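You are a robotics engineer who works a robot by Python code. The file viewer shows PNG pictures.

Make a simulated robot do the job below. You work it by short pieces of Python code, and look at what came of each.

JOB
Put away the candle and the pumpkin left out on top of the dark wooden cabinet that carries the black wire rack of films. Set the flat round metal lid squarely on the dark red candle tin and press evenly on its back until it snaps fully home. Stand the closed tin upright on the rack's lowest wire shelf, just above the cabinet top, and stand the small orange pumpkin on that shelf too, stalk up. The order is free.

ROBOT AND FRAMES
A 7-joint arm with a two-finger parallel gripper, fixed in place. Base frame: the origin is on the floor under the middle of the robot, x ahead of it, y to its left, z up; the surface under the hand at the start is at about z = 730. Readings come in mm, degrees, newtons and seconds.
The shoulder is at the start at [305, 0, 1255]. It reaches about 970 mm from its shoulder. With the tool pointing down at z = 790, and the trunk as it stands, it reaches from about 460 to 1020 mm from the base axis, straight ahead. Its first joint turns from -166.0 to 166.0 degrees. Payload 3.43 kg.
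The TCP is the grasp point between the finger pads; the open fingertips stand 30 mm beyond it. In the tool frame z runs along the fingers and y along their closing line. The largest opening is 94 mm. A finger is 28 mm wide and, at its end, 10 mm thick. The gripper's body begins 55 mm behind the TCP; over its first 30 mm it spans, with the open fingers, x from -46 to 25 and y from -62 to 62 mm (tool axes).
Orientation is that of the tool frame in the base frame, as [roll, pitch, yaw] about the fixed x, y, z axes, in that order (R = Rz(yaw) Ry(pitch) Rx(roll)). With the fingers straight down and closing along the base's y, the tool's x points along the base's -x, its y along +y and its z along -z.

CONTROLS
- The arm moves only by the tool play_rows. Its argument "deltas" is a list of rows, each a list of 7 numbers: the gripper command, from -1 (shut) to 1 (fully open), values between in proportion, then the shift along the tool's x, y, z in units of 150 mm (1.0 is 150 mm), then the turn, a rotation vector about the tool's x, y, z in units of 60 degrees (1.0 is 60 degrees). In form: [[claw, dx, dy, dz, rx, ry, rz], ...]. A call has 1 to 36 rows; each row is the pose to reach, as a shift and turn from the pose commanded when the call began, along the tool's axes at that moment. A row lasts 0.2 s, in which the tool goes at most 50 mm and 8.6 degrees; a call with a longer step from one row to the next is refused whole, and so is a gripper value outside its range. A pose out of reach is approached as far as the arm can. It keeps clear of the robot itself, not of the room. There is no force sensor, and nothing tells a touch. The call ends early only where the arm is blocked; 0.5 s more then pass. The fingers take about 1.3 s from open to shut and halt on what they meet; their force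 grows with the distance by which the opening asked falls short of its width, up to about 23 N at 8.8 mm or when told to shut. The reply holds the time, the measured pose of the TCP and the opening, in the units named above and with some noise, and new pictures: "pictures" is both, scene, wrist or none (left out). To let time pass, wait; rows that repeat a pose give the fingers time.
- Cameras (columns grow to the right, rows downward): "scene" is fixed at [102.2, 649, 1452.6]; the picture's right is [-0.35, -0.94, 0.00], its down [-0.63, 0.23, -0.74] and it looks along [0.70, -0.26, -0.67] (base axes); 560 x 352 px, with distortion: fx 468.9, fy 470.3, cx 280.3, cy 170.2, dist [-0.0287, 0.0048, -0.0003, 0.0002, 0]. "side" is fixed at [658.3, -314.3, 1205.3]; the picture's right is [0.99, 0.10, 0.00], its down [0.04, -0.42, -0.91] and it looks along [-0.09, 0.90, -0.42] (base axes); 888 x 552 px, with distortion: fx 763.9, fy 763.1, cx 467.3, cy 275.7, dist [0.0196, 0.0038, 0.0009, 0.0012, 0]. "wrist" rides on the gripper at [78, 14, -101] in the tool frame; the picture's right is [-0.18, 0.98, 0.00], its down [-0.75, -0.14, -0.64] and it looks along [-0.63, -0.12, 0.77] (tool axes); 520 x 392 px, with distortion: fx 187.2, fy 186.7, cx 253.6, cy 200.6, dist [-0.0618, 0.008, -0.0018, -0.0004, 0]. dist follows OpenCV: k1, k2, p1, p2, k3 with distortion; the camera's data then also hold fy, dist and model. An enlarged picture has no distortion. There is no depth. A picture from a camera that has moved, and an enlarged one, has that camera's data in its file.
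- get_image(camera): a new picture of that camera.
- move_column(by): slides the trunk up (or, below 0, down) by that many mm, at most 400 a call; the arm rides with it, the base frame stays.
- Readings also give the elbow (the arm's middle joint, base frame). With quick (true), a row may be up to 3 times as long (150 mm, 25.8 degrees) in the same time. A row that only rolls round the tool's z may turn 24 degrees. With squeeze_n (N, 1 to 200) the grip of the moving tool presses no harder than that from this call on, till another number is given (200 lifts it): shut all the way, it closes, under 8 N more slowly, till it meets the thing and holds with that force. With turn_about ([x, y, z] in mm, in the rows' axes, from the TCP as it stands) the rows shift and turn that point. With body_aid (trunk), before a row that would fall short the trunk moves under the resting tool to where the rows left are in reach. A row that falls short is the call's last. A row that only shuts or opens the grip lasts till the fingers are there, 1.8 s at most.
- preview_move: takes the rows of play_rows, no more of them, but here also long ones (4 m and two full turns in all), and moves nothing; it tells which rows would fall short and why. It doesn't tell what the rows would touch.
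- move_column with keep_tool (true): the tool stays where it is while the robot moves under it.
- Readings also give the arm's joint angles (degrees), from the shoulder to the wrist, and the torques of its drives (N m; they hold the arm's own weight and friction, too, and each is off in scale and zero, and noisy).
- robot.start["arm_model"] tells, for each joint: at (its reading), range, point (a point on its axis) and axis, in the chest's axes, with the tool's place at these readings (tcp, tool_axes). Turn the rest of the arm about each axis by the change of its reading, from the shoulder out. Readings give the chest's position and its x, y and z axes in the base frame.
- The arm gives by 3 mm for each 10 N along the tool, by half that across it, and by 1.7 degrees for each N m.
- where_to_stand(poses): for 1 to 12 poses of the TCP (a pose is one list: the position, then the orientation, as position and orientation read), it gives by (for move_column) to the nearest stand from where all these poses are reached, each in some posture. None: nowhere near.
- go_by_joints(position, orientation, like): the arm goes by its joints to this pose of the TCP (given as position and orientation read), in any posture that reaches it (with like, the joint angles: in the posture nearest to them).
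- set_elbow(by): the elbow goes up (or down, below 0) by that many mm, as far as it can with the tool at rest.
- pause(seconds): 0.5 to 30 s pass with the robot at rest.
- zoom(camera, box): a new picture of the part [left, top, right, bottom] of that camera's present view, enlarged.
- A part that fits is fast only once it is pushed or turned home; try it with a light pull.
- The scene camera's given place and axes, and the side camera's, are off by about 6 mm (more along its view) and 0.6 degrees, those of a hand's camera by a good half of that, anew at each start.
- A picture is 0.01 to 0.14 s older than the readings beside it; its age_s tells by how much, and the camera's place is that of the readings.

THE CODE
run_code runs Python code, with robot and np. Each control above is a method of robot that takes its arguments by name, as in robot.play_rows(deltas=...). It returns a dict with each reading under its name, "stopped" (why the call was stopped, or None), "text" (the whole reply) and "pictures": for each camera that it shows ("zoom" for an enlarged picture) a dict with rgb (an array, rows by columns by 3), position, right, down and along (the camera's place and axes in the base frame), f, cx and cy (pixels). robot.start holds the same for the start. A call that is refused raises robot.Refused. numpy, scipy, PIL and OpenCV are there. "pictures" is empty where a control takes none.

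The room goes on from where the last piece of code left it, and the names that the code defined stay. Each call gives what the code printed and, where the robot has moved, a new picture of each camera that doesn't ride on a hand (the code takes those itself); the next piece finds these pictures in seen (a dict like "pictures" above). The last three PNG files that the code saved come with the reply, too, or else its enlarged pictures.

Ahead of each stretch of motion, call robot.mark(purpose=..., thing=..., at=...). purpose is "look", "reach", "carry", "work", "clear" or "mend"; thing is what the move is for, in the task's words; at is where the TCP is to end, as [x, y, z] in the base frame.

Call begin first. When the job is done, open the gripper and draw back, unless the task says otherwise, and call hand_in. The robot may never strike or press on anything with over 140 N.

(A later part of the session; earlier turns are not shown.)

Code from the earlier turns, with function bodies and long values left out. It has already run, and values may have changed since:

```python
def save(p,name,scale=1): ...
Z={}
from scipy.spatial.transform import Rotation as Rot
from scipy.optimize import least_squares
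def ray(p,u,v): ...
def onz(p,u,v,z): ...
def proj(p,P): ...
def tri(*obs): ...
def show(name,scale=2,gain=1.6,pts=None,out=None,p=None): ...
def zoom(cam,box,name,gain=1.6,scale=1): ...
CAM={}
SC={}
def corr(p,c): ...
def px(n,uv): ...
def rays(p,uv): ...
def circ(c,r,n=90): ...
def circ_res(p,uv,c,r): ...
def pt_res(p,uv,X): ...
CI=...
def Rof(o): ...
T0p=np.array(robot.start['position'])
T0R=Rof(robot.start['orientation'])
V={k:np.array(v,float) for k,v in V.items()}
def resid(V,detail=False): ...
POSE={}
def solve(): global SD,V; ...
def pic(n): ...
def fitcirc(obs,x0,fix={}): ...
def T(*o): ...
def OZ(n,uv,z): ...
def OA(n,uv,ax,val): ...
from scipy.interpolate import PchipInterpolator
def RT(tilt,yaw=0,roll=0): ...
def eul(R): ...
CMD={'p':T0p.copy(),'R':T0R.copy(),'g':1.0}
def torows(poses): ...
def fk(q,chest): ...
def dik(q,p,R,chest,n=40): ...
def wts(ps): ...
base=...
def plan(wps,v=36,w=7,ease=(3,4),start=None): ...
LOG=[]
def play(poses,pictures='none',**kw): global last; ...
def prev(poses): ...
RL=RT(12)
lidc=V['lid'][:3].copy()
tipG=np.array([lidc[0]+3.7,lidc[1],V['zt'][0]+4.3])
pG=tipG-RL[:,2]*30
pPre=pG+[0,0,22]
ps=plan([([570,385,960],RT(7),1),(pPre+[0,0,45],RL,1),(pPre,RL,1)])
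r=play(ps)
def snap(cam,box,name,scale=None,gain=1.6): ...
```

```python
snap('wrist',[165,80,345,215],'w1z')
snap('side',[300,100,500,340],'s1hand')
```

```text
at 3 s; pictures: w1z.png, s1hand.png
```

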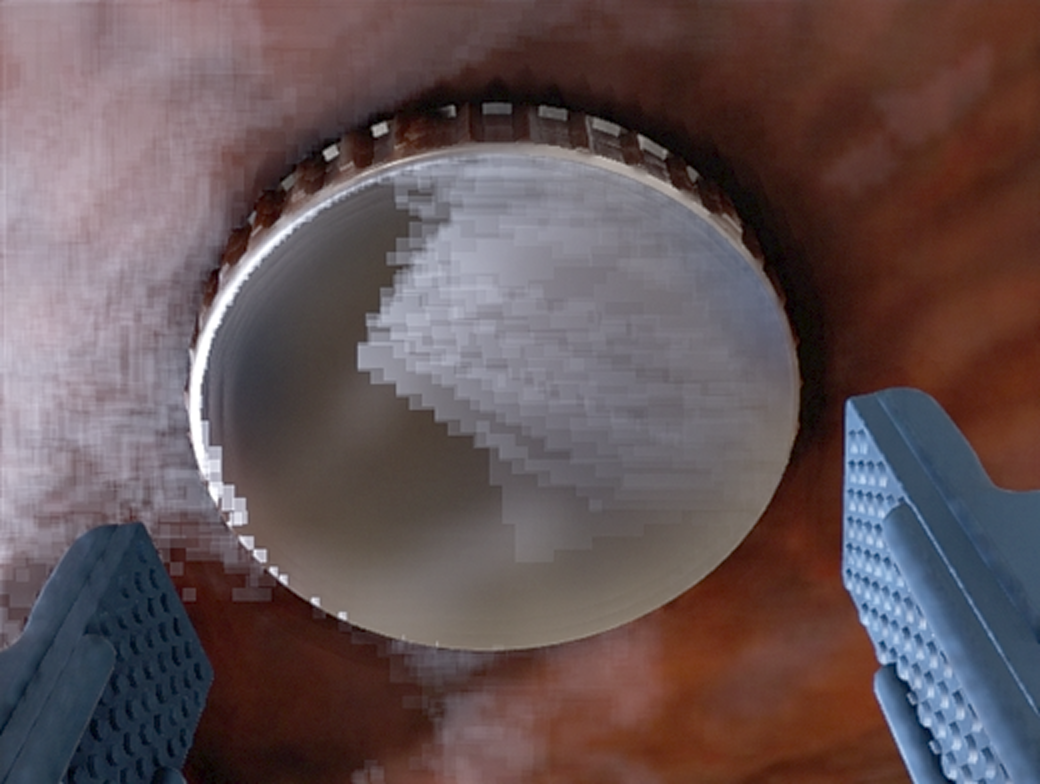

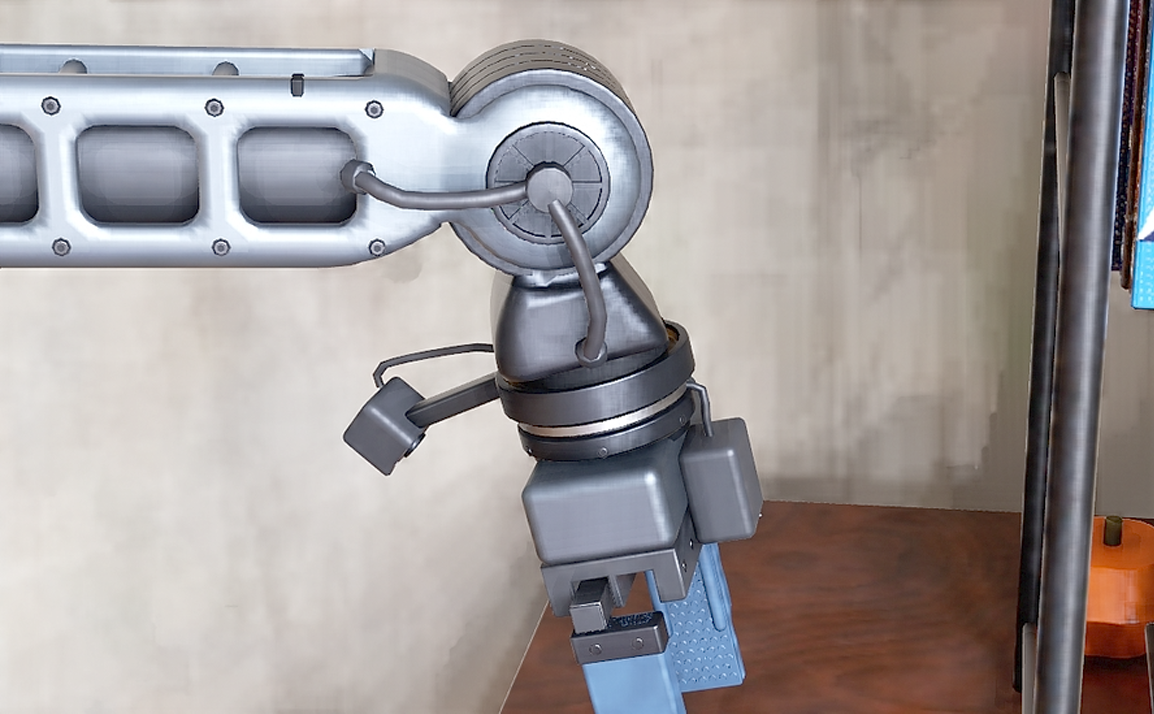

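```python
CI+=[('lidT','w1z',[(189,400),(205,320),(260,243),(340,183),(420,153),(500,143),(600,158),(690,203),(760,272),(800,380),(785,465),(730,555),(640,617),(560,643),(490,651),(400,640),(310,603),(235,532),(200,470)]),
('lidB','w1z',[(498,101),(420,110),(560,105),(650,135),(330,146)])]
V['P0']=np.zeros(6);V['P1']=np.zeros(6)
for n in('c','tin_w','lid_w','pump_w','w0'):POSE[n]='P0'
for n in('w1','w1z'):POSE[n]='P1'
HP={'P0':(T0p,T0R),'P1':(np.array(r['position']),Rof(r['orientation']))}
V['fc']=np.array([13.,47.,30.])
FO=[('w1z','P1',(1,-1),(138,522),.4),('w1z','P1',(-1,-1),(214,675),.4),('w1z','P1',(1,1),(847,400),.4),('w1z','P1',(-1,1),(843,583),.4),
('s1','P1',(-1,1),(639,238),.4),('fing_side','P0',(-1,1),(655,499),.4),('c1','P1',(1,-1),(836,275),.7),('c1','P1',(1,1),(326,443),.7),('fing_sc','P0',(1,1),(474,587),.7)]
def handpose(V,k):
    p,R=HP[k];M=Rot.from_rotvec(np.radians(V[k][3:])).as_matrix()
    cam=p+R@[78,14,-101]
    return cam+V[k][:3]+M@(p-cam),M@R
def fingers(V,pic):
    out=[('fc',(V['fc']-[13,47.2,30])/[1,.6,.7])]
    for n,k,(sx,sy),uv,s in FO:
        p,R=handpose(V,k);out.append(('fo'+n,pt_res(pic(n),px(n,uv),p+R@(V['fc']*[sx,sy,1]))/s))
    return out
EXTRA=[fingers];KN=[]
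solve()
for k in ('scene','side','wrist','zt','tin','lid','fc','P0','P1','w2R','stalk','cone','fFL'): print(k,V[k].round(2),SD[k].round(1))
p,R=handpose(V,'P1');print('hand',p,'tip',p+30*R[:,2],'lid rel',V['lid'][:3]-(p+30*R[:,2]),'table rel',V['zt']-(p+30*R[:,2])[2])
```

```text
cost 38.64234127601851 276
cFRscene0 [ 2.6 -1.5]
tinBtin_sc [-0.5 -2.2 -0.7  0.   0.  -0.8]
foc1 [ 3.2 -1.8]
scene [-0.48 -2.39  0.76  0.54  0.43 -0.16] [2.1 2.  1.9 0.1 0.2 0.1]
side [ 1.15  3.97  3.29  0.   -0.02 -0.37] [1.8 1.4 1.9 0.1 0.1 0.1]
wrist [ 1.12 -2.74  3.92 -0.    0.06  0.03] [0.5 0.6 0.9 0.1 0.1 0.1]
zt [730.16] [1.]
tin [638.02 304.21 808.2   41.83] [0.6 0.5 0.9 0.2]
lid [549.12 429.26 741.21  44.61  44.85] [0.5 0.5 0.9 0.1 0.4]
fc [13.81 47.65 29.6 ] [0.2 0.3 0.7]
P0 [ 0.07 -0.05 -0.03  0.02 -0.03 -0.02] [0.4 0.4 0.4 0.1 0.1 0.1]
P1 [-0.1   0.06  0.06 -0.01  0.01  0.01] [0.4 0.4 0.4 0.1 0.1 0.1]
w2R [729.06 204.11 767.51] [0.8 0.8 1. ]
stalk [713.59 597.29 787.69] [0.8 0.8 1. ]
cone [779.8  459.91 919.79] [0.8 1.2 1. ]
fFL [679.23 534.34 735.55] [1.  1.  1.3]
hand [545.18 428.66 788.44] tip [551.47 428.65 759.11] lid rel [ -2.34   0.61 -17.9 ] table rel [-28.94]
at 3 s; pictures: none, as the robot has not moved
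```

```python
tgt=CMD['p']+[1.2,0.6,-24.4]
ps=plan([(CMD['p']+[1.0,0.6,-10],RL,1),(tgt,RL,1)],v=12,ease=(2,3))
r=play(ps)
snap('side',[370,300,520,410],'s2')
snap('wrist',[150,90,350,240],'w2z')
```

```text
4 rows; stopped None t 4.5 pos [548.1, 429.8, 764.5] err [0.6 0.3 3.1] rot err [ 0.  -0.1  0. ] w 93.8
 q [-120.6, 55.3, 102.3, 99.1, -57.0, -73.5, 16.7] tau [-1.56, 17.91, -9.47, 4.66, 0.04, 0.16, -0.15] elbow [172.8, 298.5, 1018.4] chest [306.0, 1.7, 1252.6]
at 5 s; pictures: scene, side, s2.png, w2z.png
```

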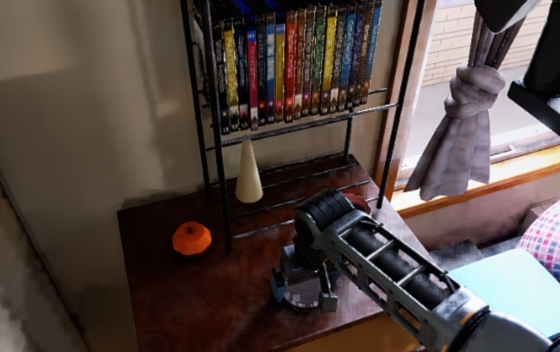

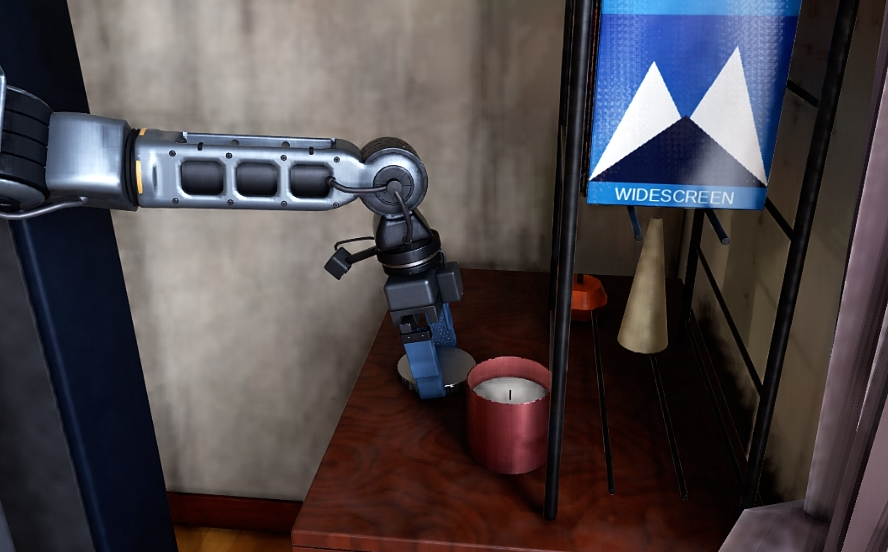

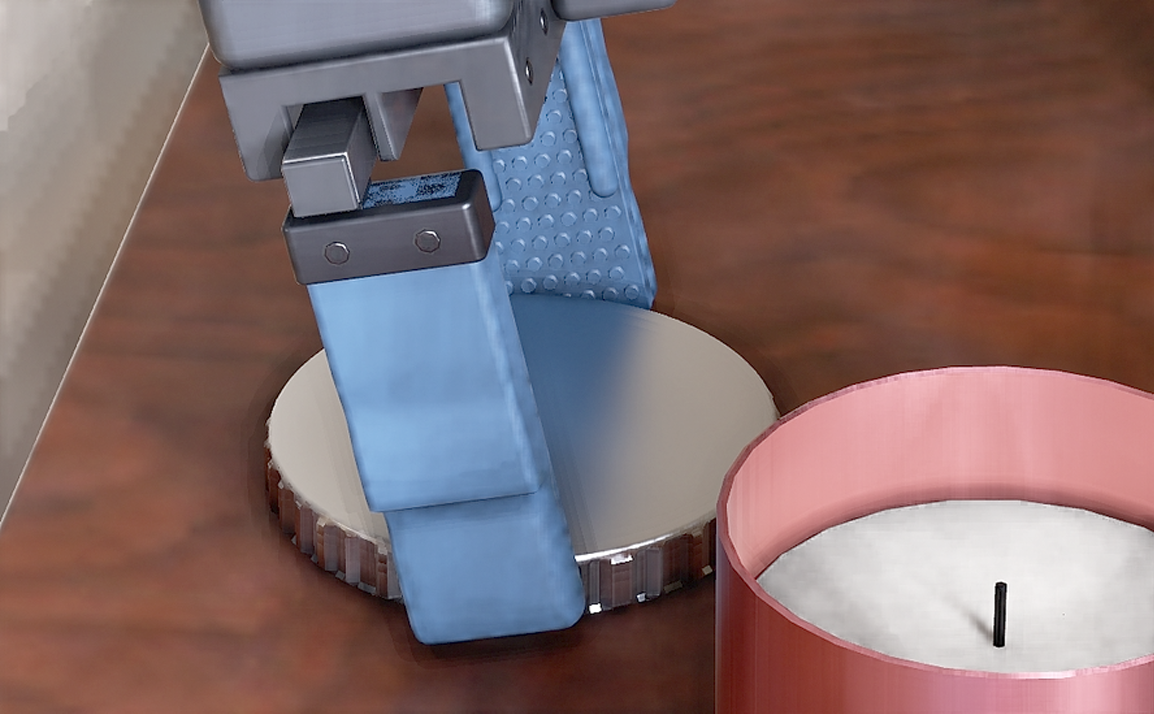

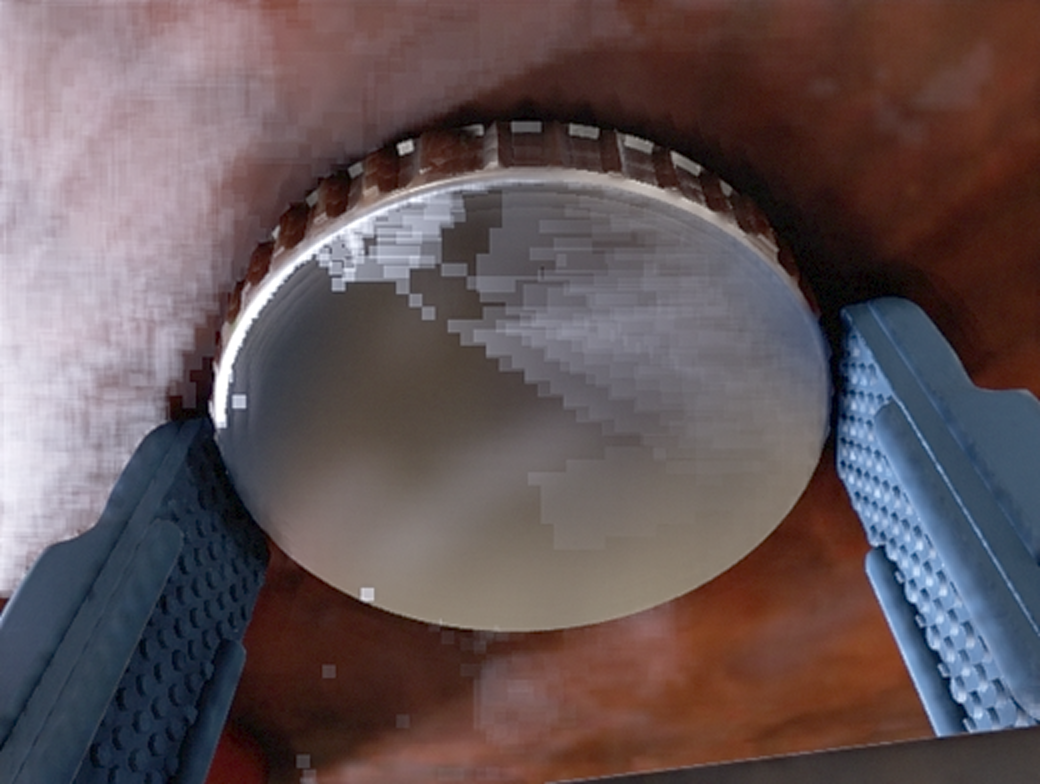

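```python
r=play([(CMD['p'].copy(),RL,-1)])
snap('side',[370,300,520,410],'s3')
snap('wrist',[150,90,350,240],'w3z')
```

```text
1 rows; stopped None t 5.7 pos [546.8, 429.7, 763.7] err [-0.7  0.2  2.3] rot err [ 0.2  -0.   -0.06] w 90.0
 q [-120.7, 55.3, 102.4, 99.2, -56.8, -73.5, 16.6] tau [-0.71, 18.72, -8.84, 4.55, -0.19, 0.05, -0.06] elbow [168.2, 301.3, 1018.9] chest [306.0, 1.7, 1252.6]
at 6 s; pictures: scene, side, s3.png, w3z.png
```

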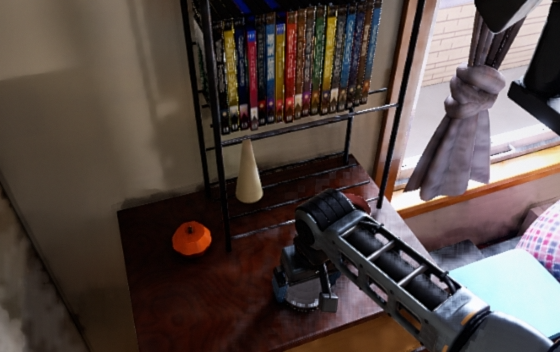

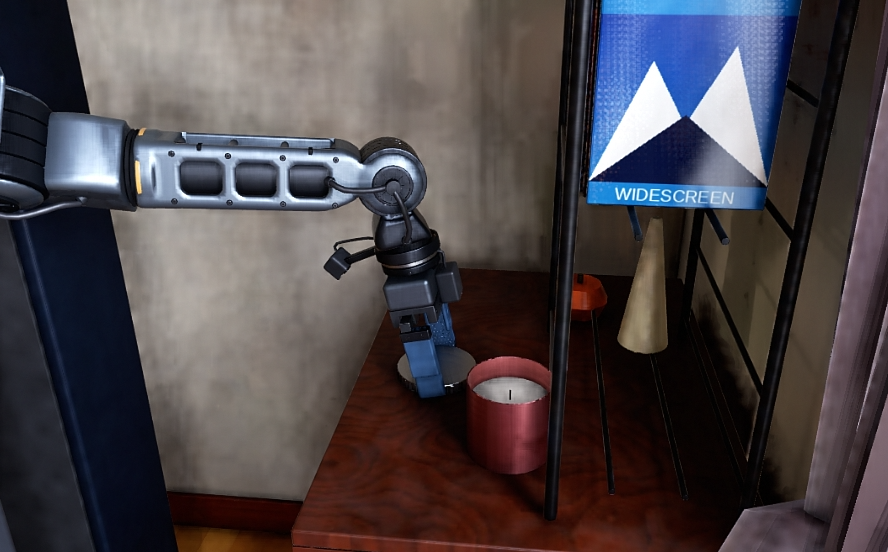

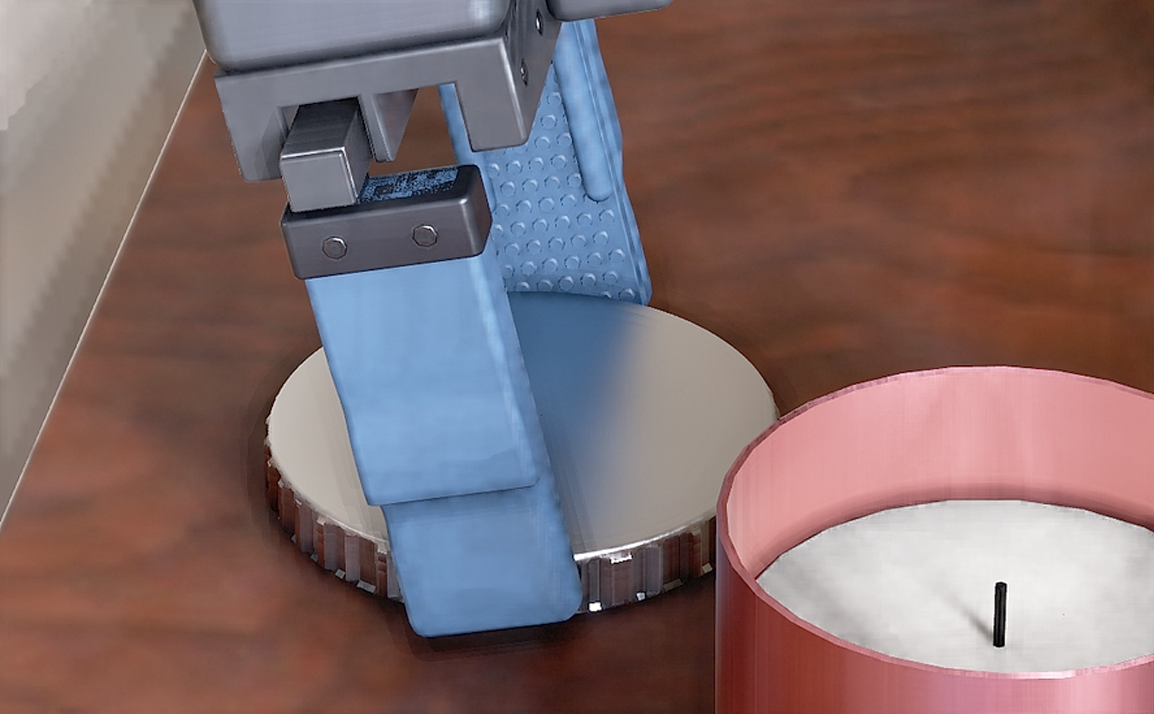

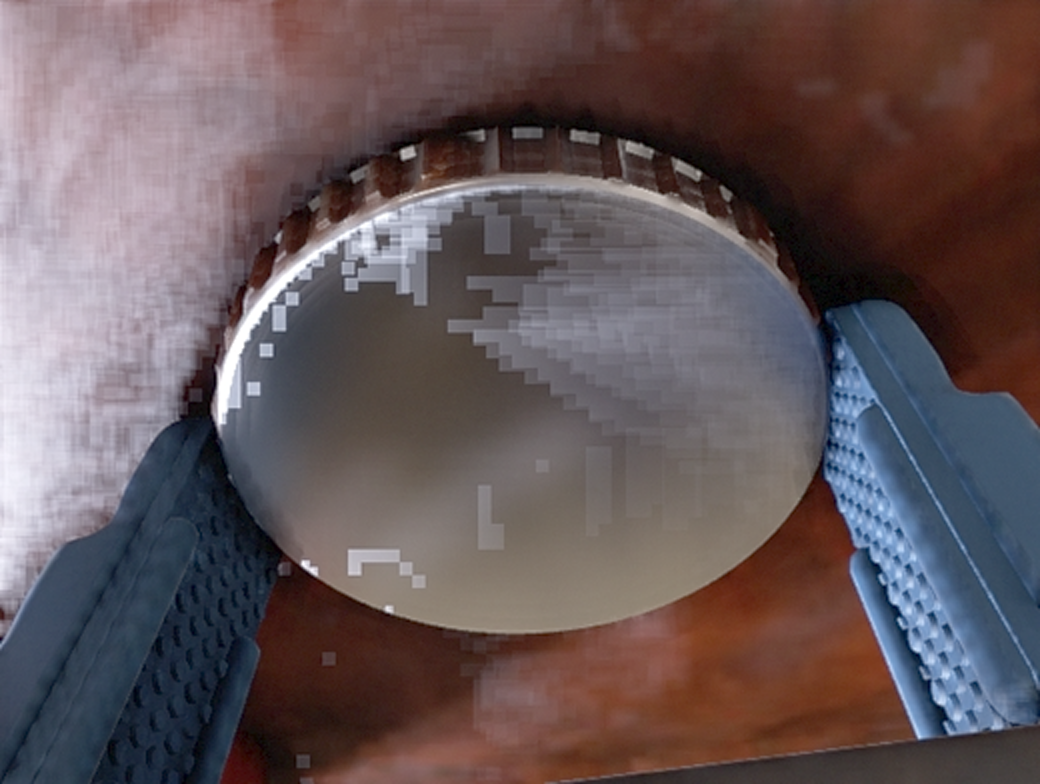

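```python
pHold=np.array(r['position']);cHold=CMD['p'].copy()
dxy=np.r_[V['tin'][:2]-[549.1,429.6],0]
c=cHold
ps=plan([(c+dxy*.03+[0,0,45],RL,-1),(c+dxy*.3+[0,0,100],RL,-1),(c+dxy*.8+[0,0,104],RL,-1),(c+dxy+[0,0,87],RL,-1)],v=30)
prev(ps)
robot.mark(purpose='carry',thing='flat round metal lid',at=(pHold+dxy+[0,0,72]).round(1).tolist())
r=play(ps)
snap('side',[440,300,590,490],'s4')
snap('wrist',[150,50,350,240],'w4z')
snap('scene',[300,170,400,260],'c4')
```

```text
11 every row is in reach
11 rows; stopped None t 8.2 pos [636.3, 303.5, 850.9] err [-0.1 -0.6  2.5] rot err [ 0.2  -0.   -0.06] w 90.0
 q [-109.0, 55.8, 99.1, 117.5, -53.3, -86.3, -8.7] tau [-0.99, 16.66, -8.77, 4.93, -0.09, 0.08, -0.01] elbow [235.0, 324.3, 1021.9] chest [306.2, 1.6, 1253.1]
at 8 s; pictures: scene, side, s4.png, w4z.png, c4.png
```

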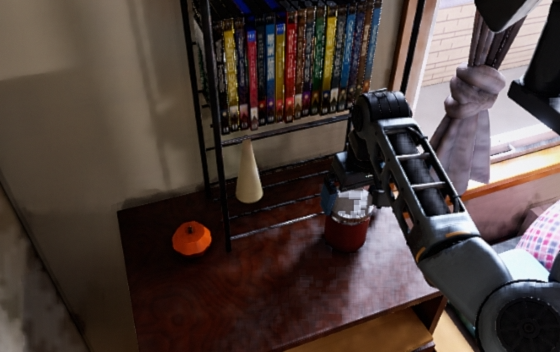

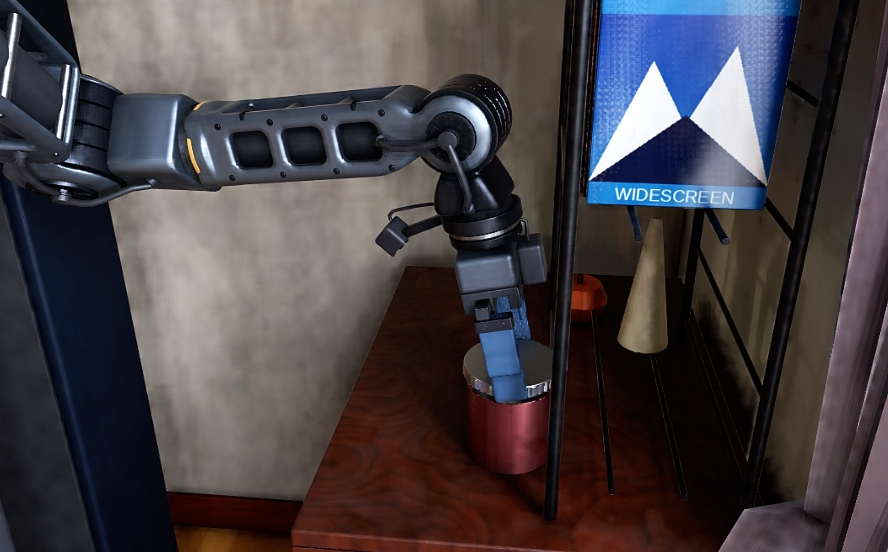

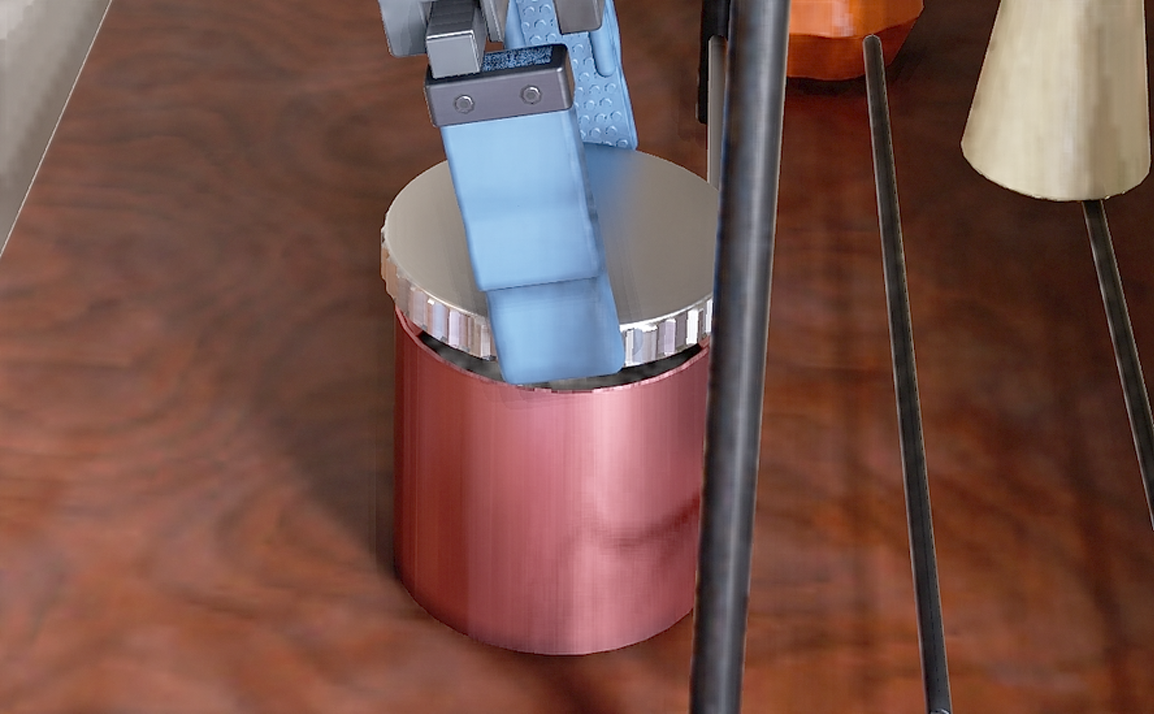

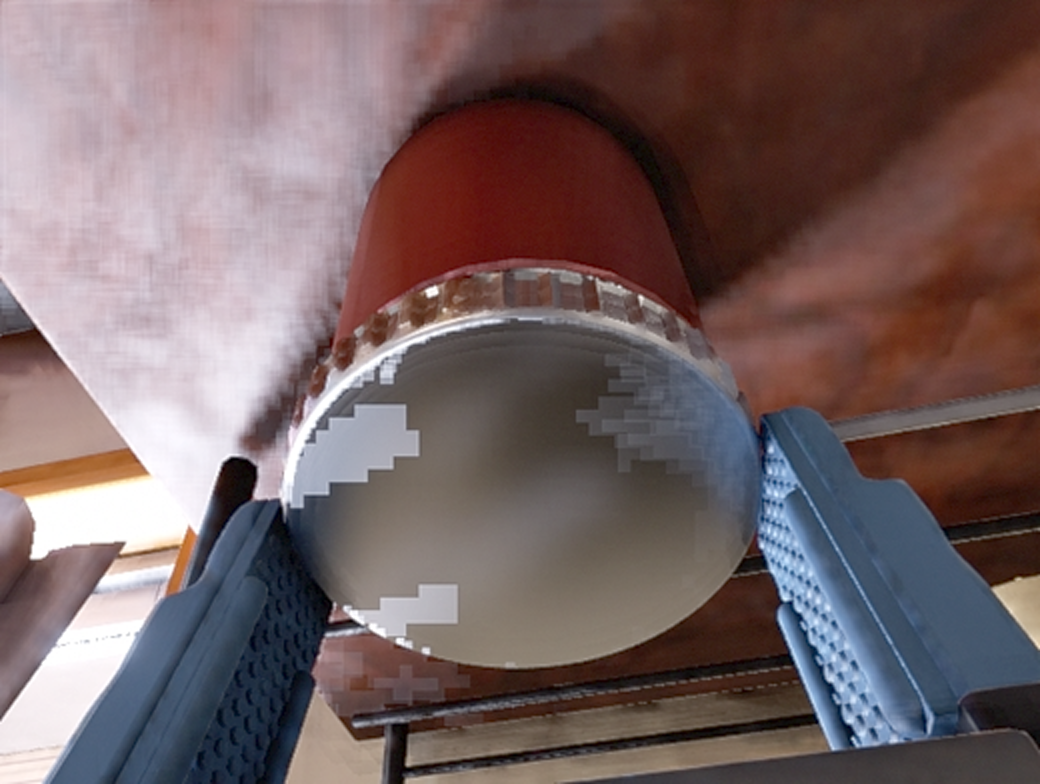

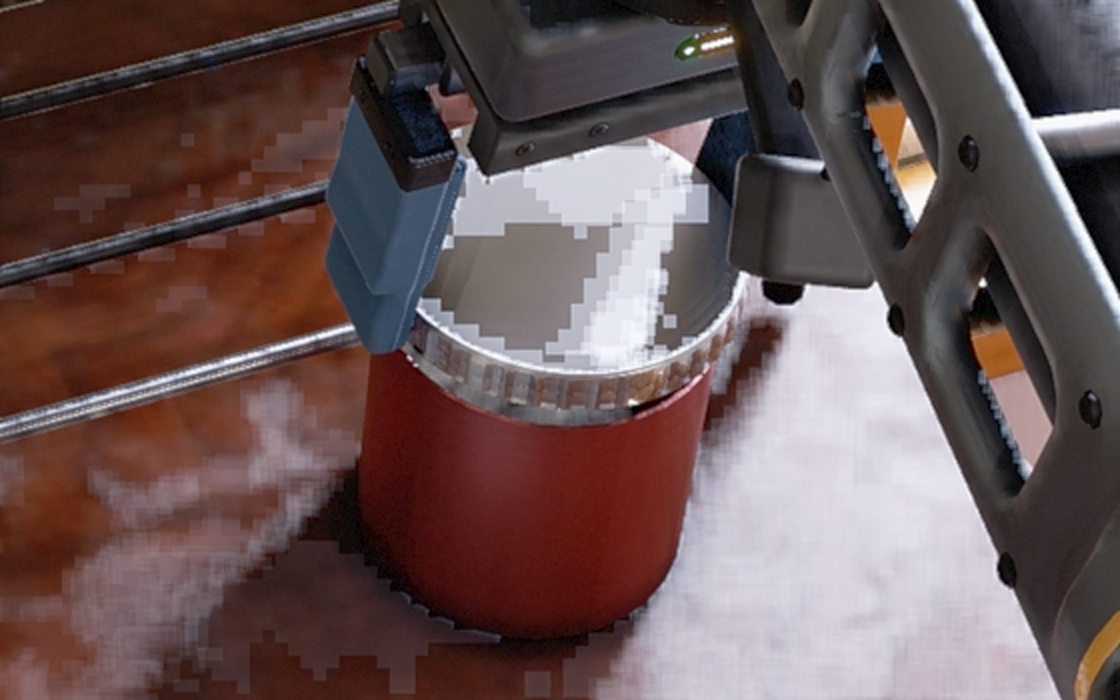

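```python
V['P4']=np.zeros(6);POSE['w4z']='P4';HP['P4']=(np.array(r['position']),Rof(r['orientation']))
CI+=[('tinT','w4z',[(525,258),(440,274),(600,268)]),('tinB','w4z',[(515,99),(450,113),(400,150),(580,112),(630,150)]),
('tinT','s4',[(430,352),(490,381),(560,392),(640,384),(690,362)]),('tinT','c4',[(450,393),(510,419),(580,427),(650,413),(690,389)])]
L4=[('w4z',[(282,500),(300,435),(360,364),(440,321),(520,308),(600,314),(680,348),(740,405),(761,480),(745,555),(690,617),(610,657),(530,668),(440,659),(360,626),(305,570)]),
('s4',[(384,235),(398,197),(440,163),(600,144),(660,158),(710,184),(400,270),(440,301),(480,317),(640,324),(700,303)]),
('c4',[(420,315),(470,353),(530,373),(590,377),(660,364),(715,328),(742,285),(690,160),(650,139)])]
V['lid4']=np.array([638,304,828.])
def f4(V,pic): return [('l4'+n,circ_res(pic(n),px(n,uv),V['lid4'],V['lid'][3])/.6) for n,uv in L4]
EXTRA=[fingers,f4]
solve()
for k in ('wrist','zt','tin','lid','lid4','P4'): print(k,V[k].round(2),SD[k].round(1))
print('lid - tin',V['lid4']-V['tin'][:3])
for n in ('s4','w4z','c4'):
    show(n,SC[n],1.6,pts=[(circ(V['lid4'],V['lid'][3]),(0,255,0)),(circ(V['lid4']-[0,0,11],V['lid'][4]),(0,255,255)),(circ(V['tin'][:3],V['tin'][3]),(255,255,0)),(circ(np.r_[V['tin'][:2],V['zt']],V['tin'][3]),(255,255,0))],p=pic(n))
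```

```text
cost 47.390643858224834 336
cFRscene0 [ 2.6 -1.5]
tinBtin_sc [-0.4 -2.  -0.5  0.2  0.3 -0.6]
foc1 [ 3.1 -1.8]
wrist [ 1.22 -2.38  3.42  0.08  0.03  0.03] [0.4 0.6 0.8 0.1 0.1 0.1]
zt [730.] [0.9]
tin [638.06 303.99 808.21  41.81] [0.5 0.4 0.8 0.1]
lid [549.01 429.26 741.09  44.68  44.92] [0.5 0.5 0.9 0.1 0.3]
lid4 [638.63 303.29 828.28] [0.5 0.4 0.8]
P4 [-0.11  0.06  0.2   0.01  0.04  0.01] [0.3 0.3 0.4 0.1 0.1 0.1]
lid - tin [ 0.57 -0.7  20.08]
at 8 s; pictures: s4.png, w4z.png, c4.png
```

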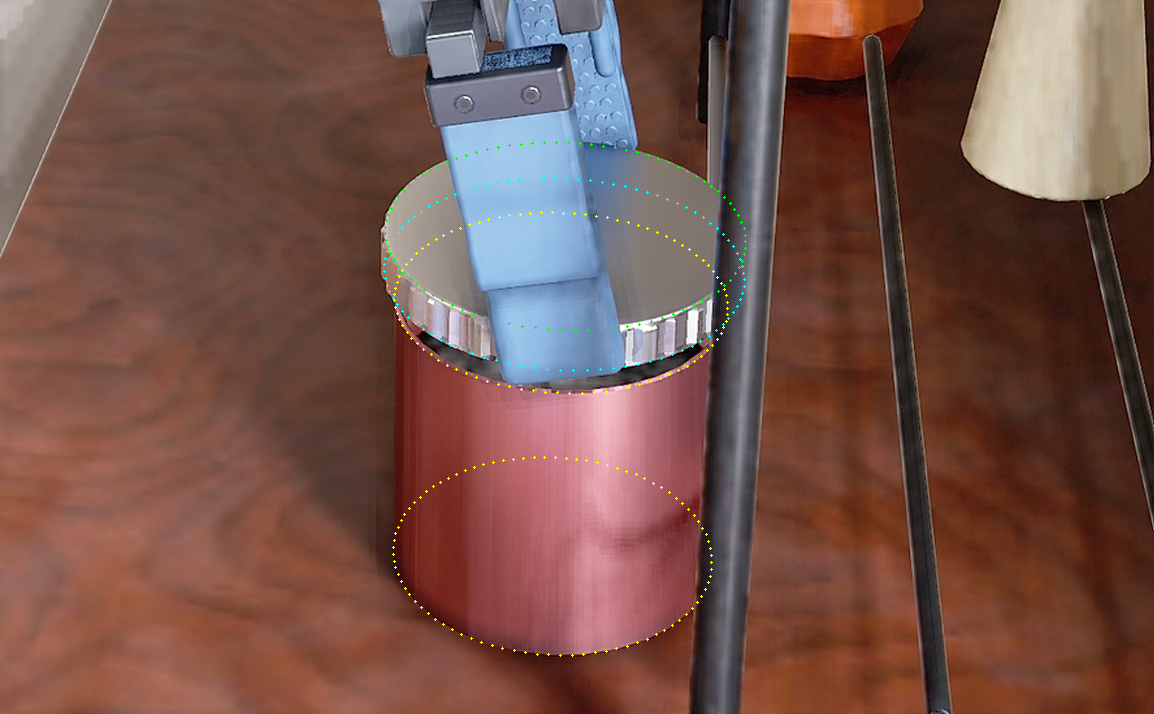

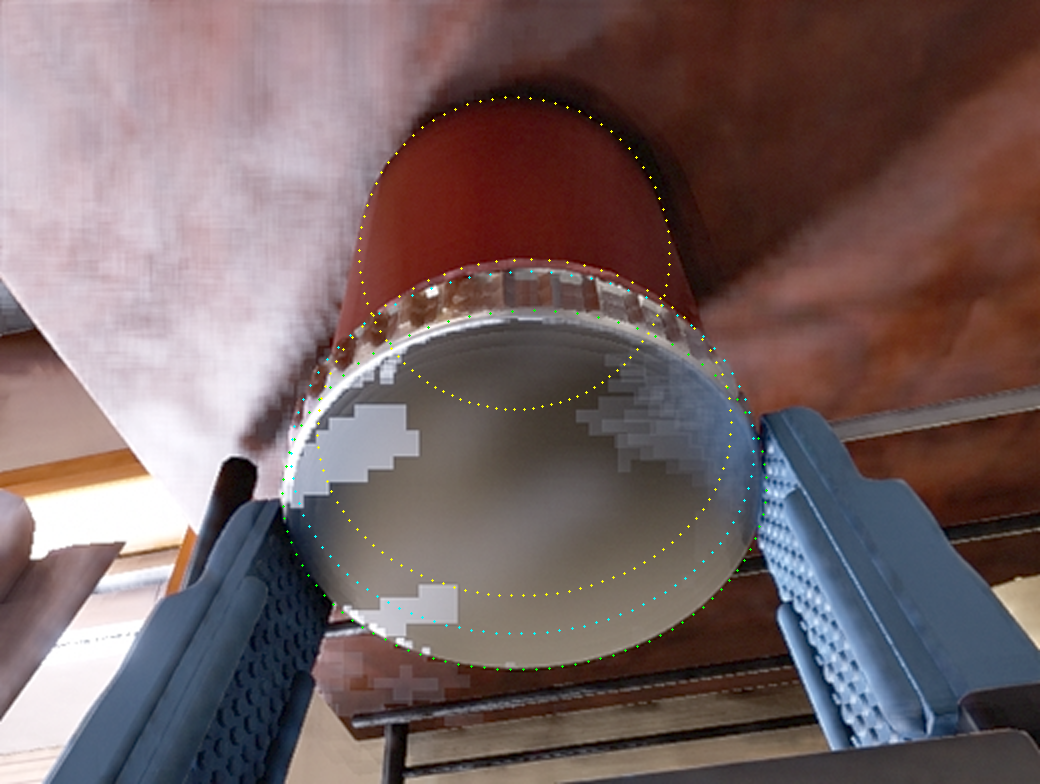

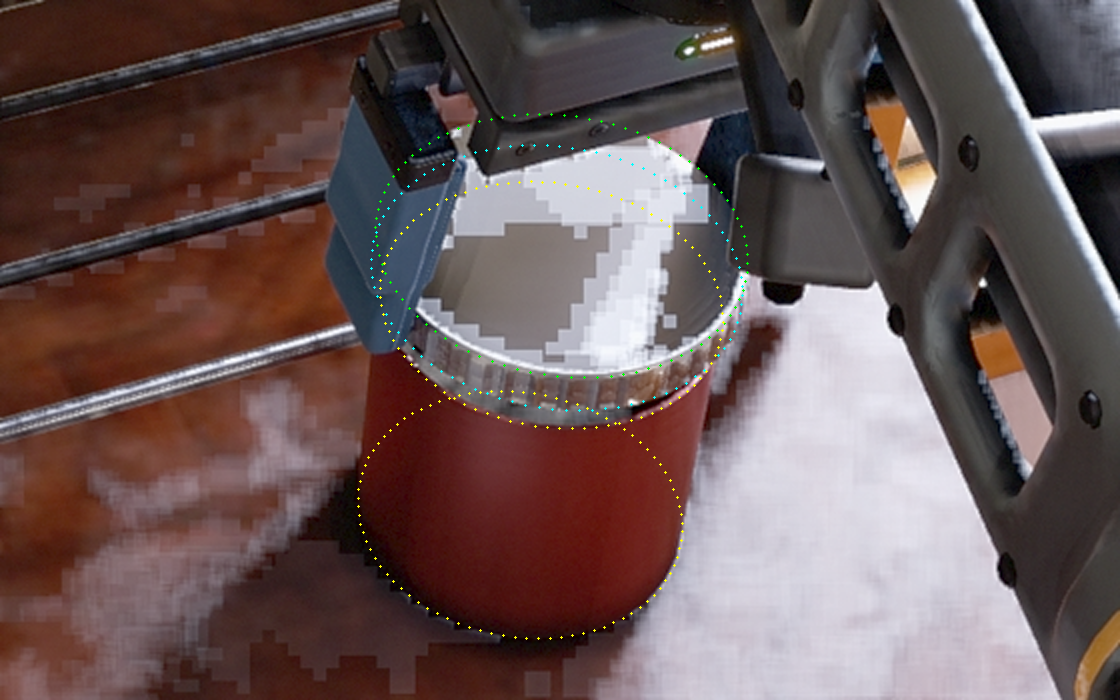

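```python
c=CMD['p'].copy()
ps=[(c+[-.6,.7,-z],RL,-1) for z in (3,7,10.5,13,15,16)]
r=play(ps)
snap('side',[440,320,590,480],'s5')
snap('wrist',[150,50,350,240],'w5z')
snap('scene',[300,170,400,260],'c5')
```

```text
6 rows; stopped None t 9.7 pos [635.2, 305.0, 834.6] err [-0.6  0.2  2.2] rot err [ 0.2  -0.   -0.06] w 90.0
 q [-109.5, 54.7, 100.6, 116.0, -52.0, -84.8, -7.6] tau [-0.36, 16.08, -8.91, 5.78, 0.08, 0.15, -0.03] elbow [231.8, 318.4, 1013.8] chest [306.2, 1.6, 1253.1]
at 10 s; pictures: scene, side, s5.png, w5z.png, c5.png
```

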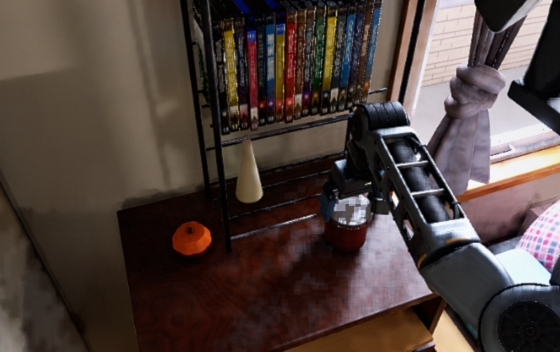

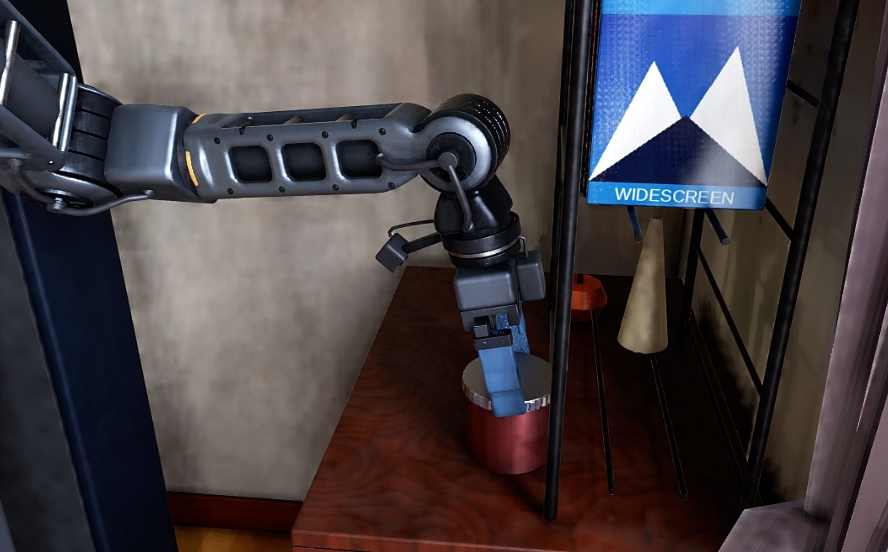

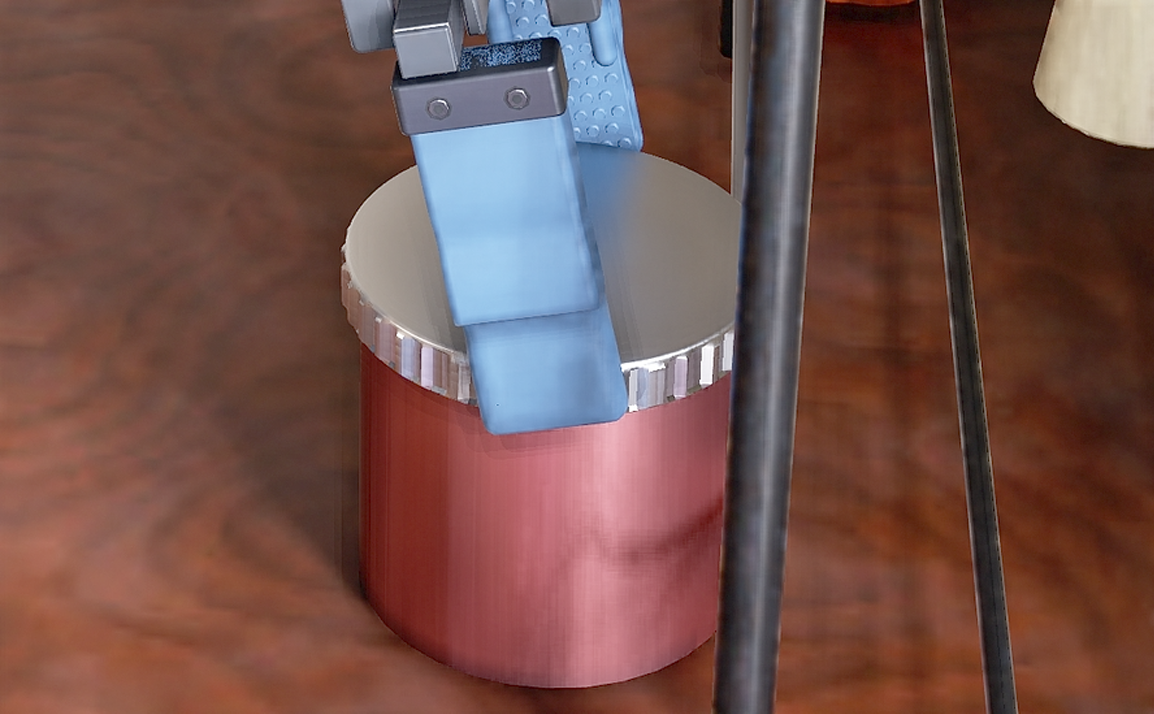

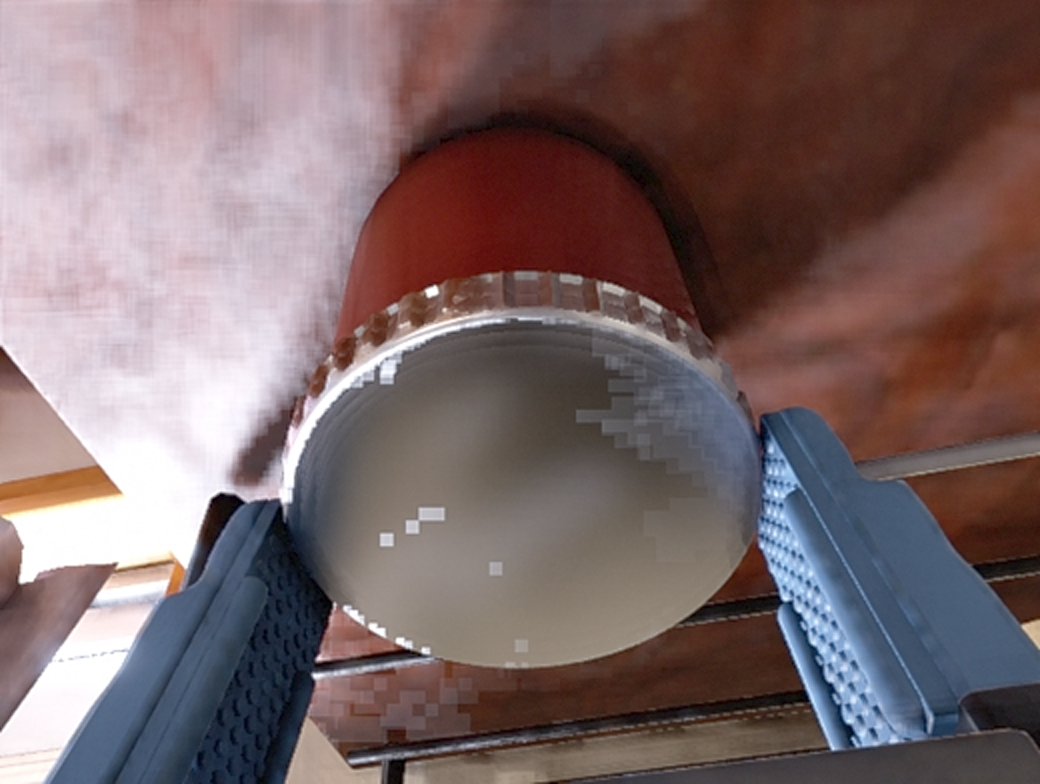

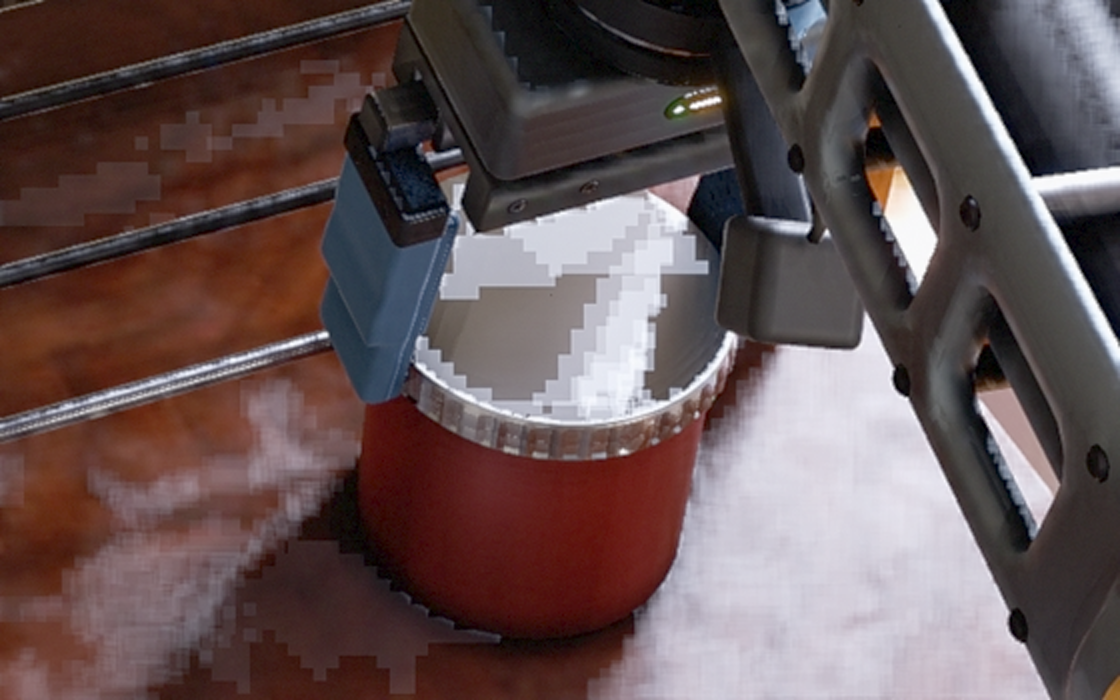

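```python
def edgefit(names,c0,rad,angs,search=7,free=(0,1,2),verbose=True,n_it=2):
    """refine a level circle on image edges; angs: name -> list of (a0,a1) degrees"""
    from scipy.ndimage import map_coordinates,gaussian_filter
    c=np.array(c0,float)
    for it in range(n_it):
        obs=[]
        for n in names:
            p=pic(n);im=gaussian_filter((p['rgb']/255.)**(1/1.6),(.7,.7,0));uv=[]
            for a0,a1 in angs[n]:
                for a in np.radians(np.arange(a0,a1,3.)):
                    e=np.array([np.cos(a),np.sin(a),0]);t=np.array([-e[1],e[0],0])
                    u0=proj(p,c+rad*e)[0];tv=proj(p,c+rad*e+t*.1)[0]-u0;nv=np.array([-tv[1],tv[0]])/np.linalg.norm(tv)
                    s=np.arange(-search,search+.01,.25);P=u0+np.outer(s,nv)
                    pr=np.stack([map_coordinates(im[...,k],[P[:,1],P[:,0]],order=1) for k in range(3)],1)
                    g=np.linalg.norm(np.gradient(pr,axis=0),axis=1);uv.append(P[g.argmax()])
            obs.append((p,np.array(uv)))
        def f(x):
            cc=c.copy();cc[list(free)]=x
            return np.concatenate([circ_res(p,uv,cc,rad) for p,uv in obs])
        s=least_squares(f,c[list(free)],loss='soft_l1',f_scale=.15);c[list(free)]=s.x;search=max(3,search*.6)
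    if verbose: print(c.round(2),'mad',np.median(np.abs(s.fun)).round(2))
    return c
l5=edgefit(['s5','c5'],[637.8,304.3,812],V['lid'][3],{'s5':[(35,85),(140,185)],'c5':[(-85,-60),(125,230)]})
print(l5-V['tin'][:3])
pPress=np.array([638.05,304.0,811.0])
c=CMD['p'].copy()
robot.mark(purpose='clear',thing='flat round metal lid',at=(np.array(r['position'])+[0,0,20]).round(1).tolist())
r=play([(c,RL,1),(c+[0,0,5],RL,1),(c+[0,0,13],RL,1),(c+[0,0,20],RL,1)])
snap('side',[440,320,590,480],'s6')
snap('scene',[300,170,400,260],'c6')
l6=edgefit(['s6','c6'],l5,V['lid'][3],{'s6':[(35,85),(140,185)],'c6':[(-85,-60),(125,230)]})
print(l6-V['tin'][:3])
```

```text
[638.25 304.45 812.46] mad 0.3
[0.18 0.46 4.25]
4 rows; stopped None t 11.1 pos [635.7, 305.8, 853.5] err [-0.1  1.   1.1] rot err [ 0.1   0.1  -0.08] w 94.1
 q [-108.9, 55.9, 98.5, 117.6, -53.8, -86.8, -8.5] tau [-0.84, 16.03, -9.25, 4.27, -0.06, 0.1, -0.11] elbow [235.7, 323.7, 1026.7] chest [306.2, 1.6, 1253.1]
[637.72 303.54 810.87] mad 0.23
[-0.34 -0.45  2.67]
at 11 s; pictures: scene, side, s6.png, c6.png
```

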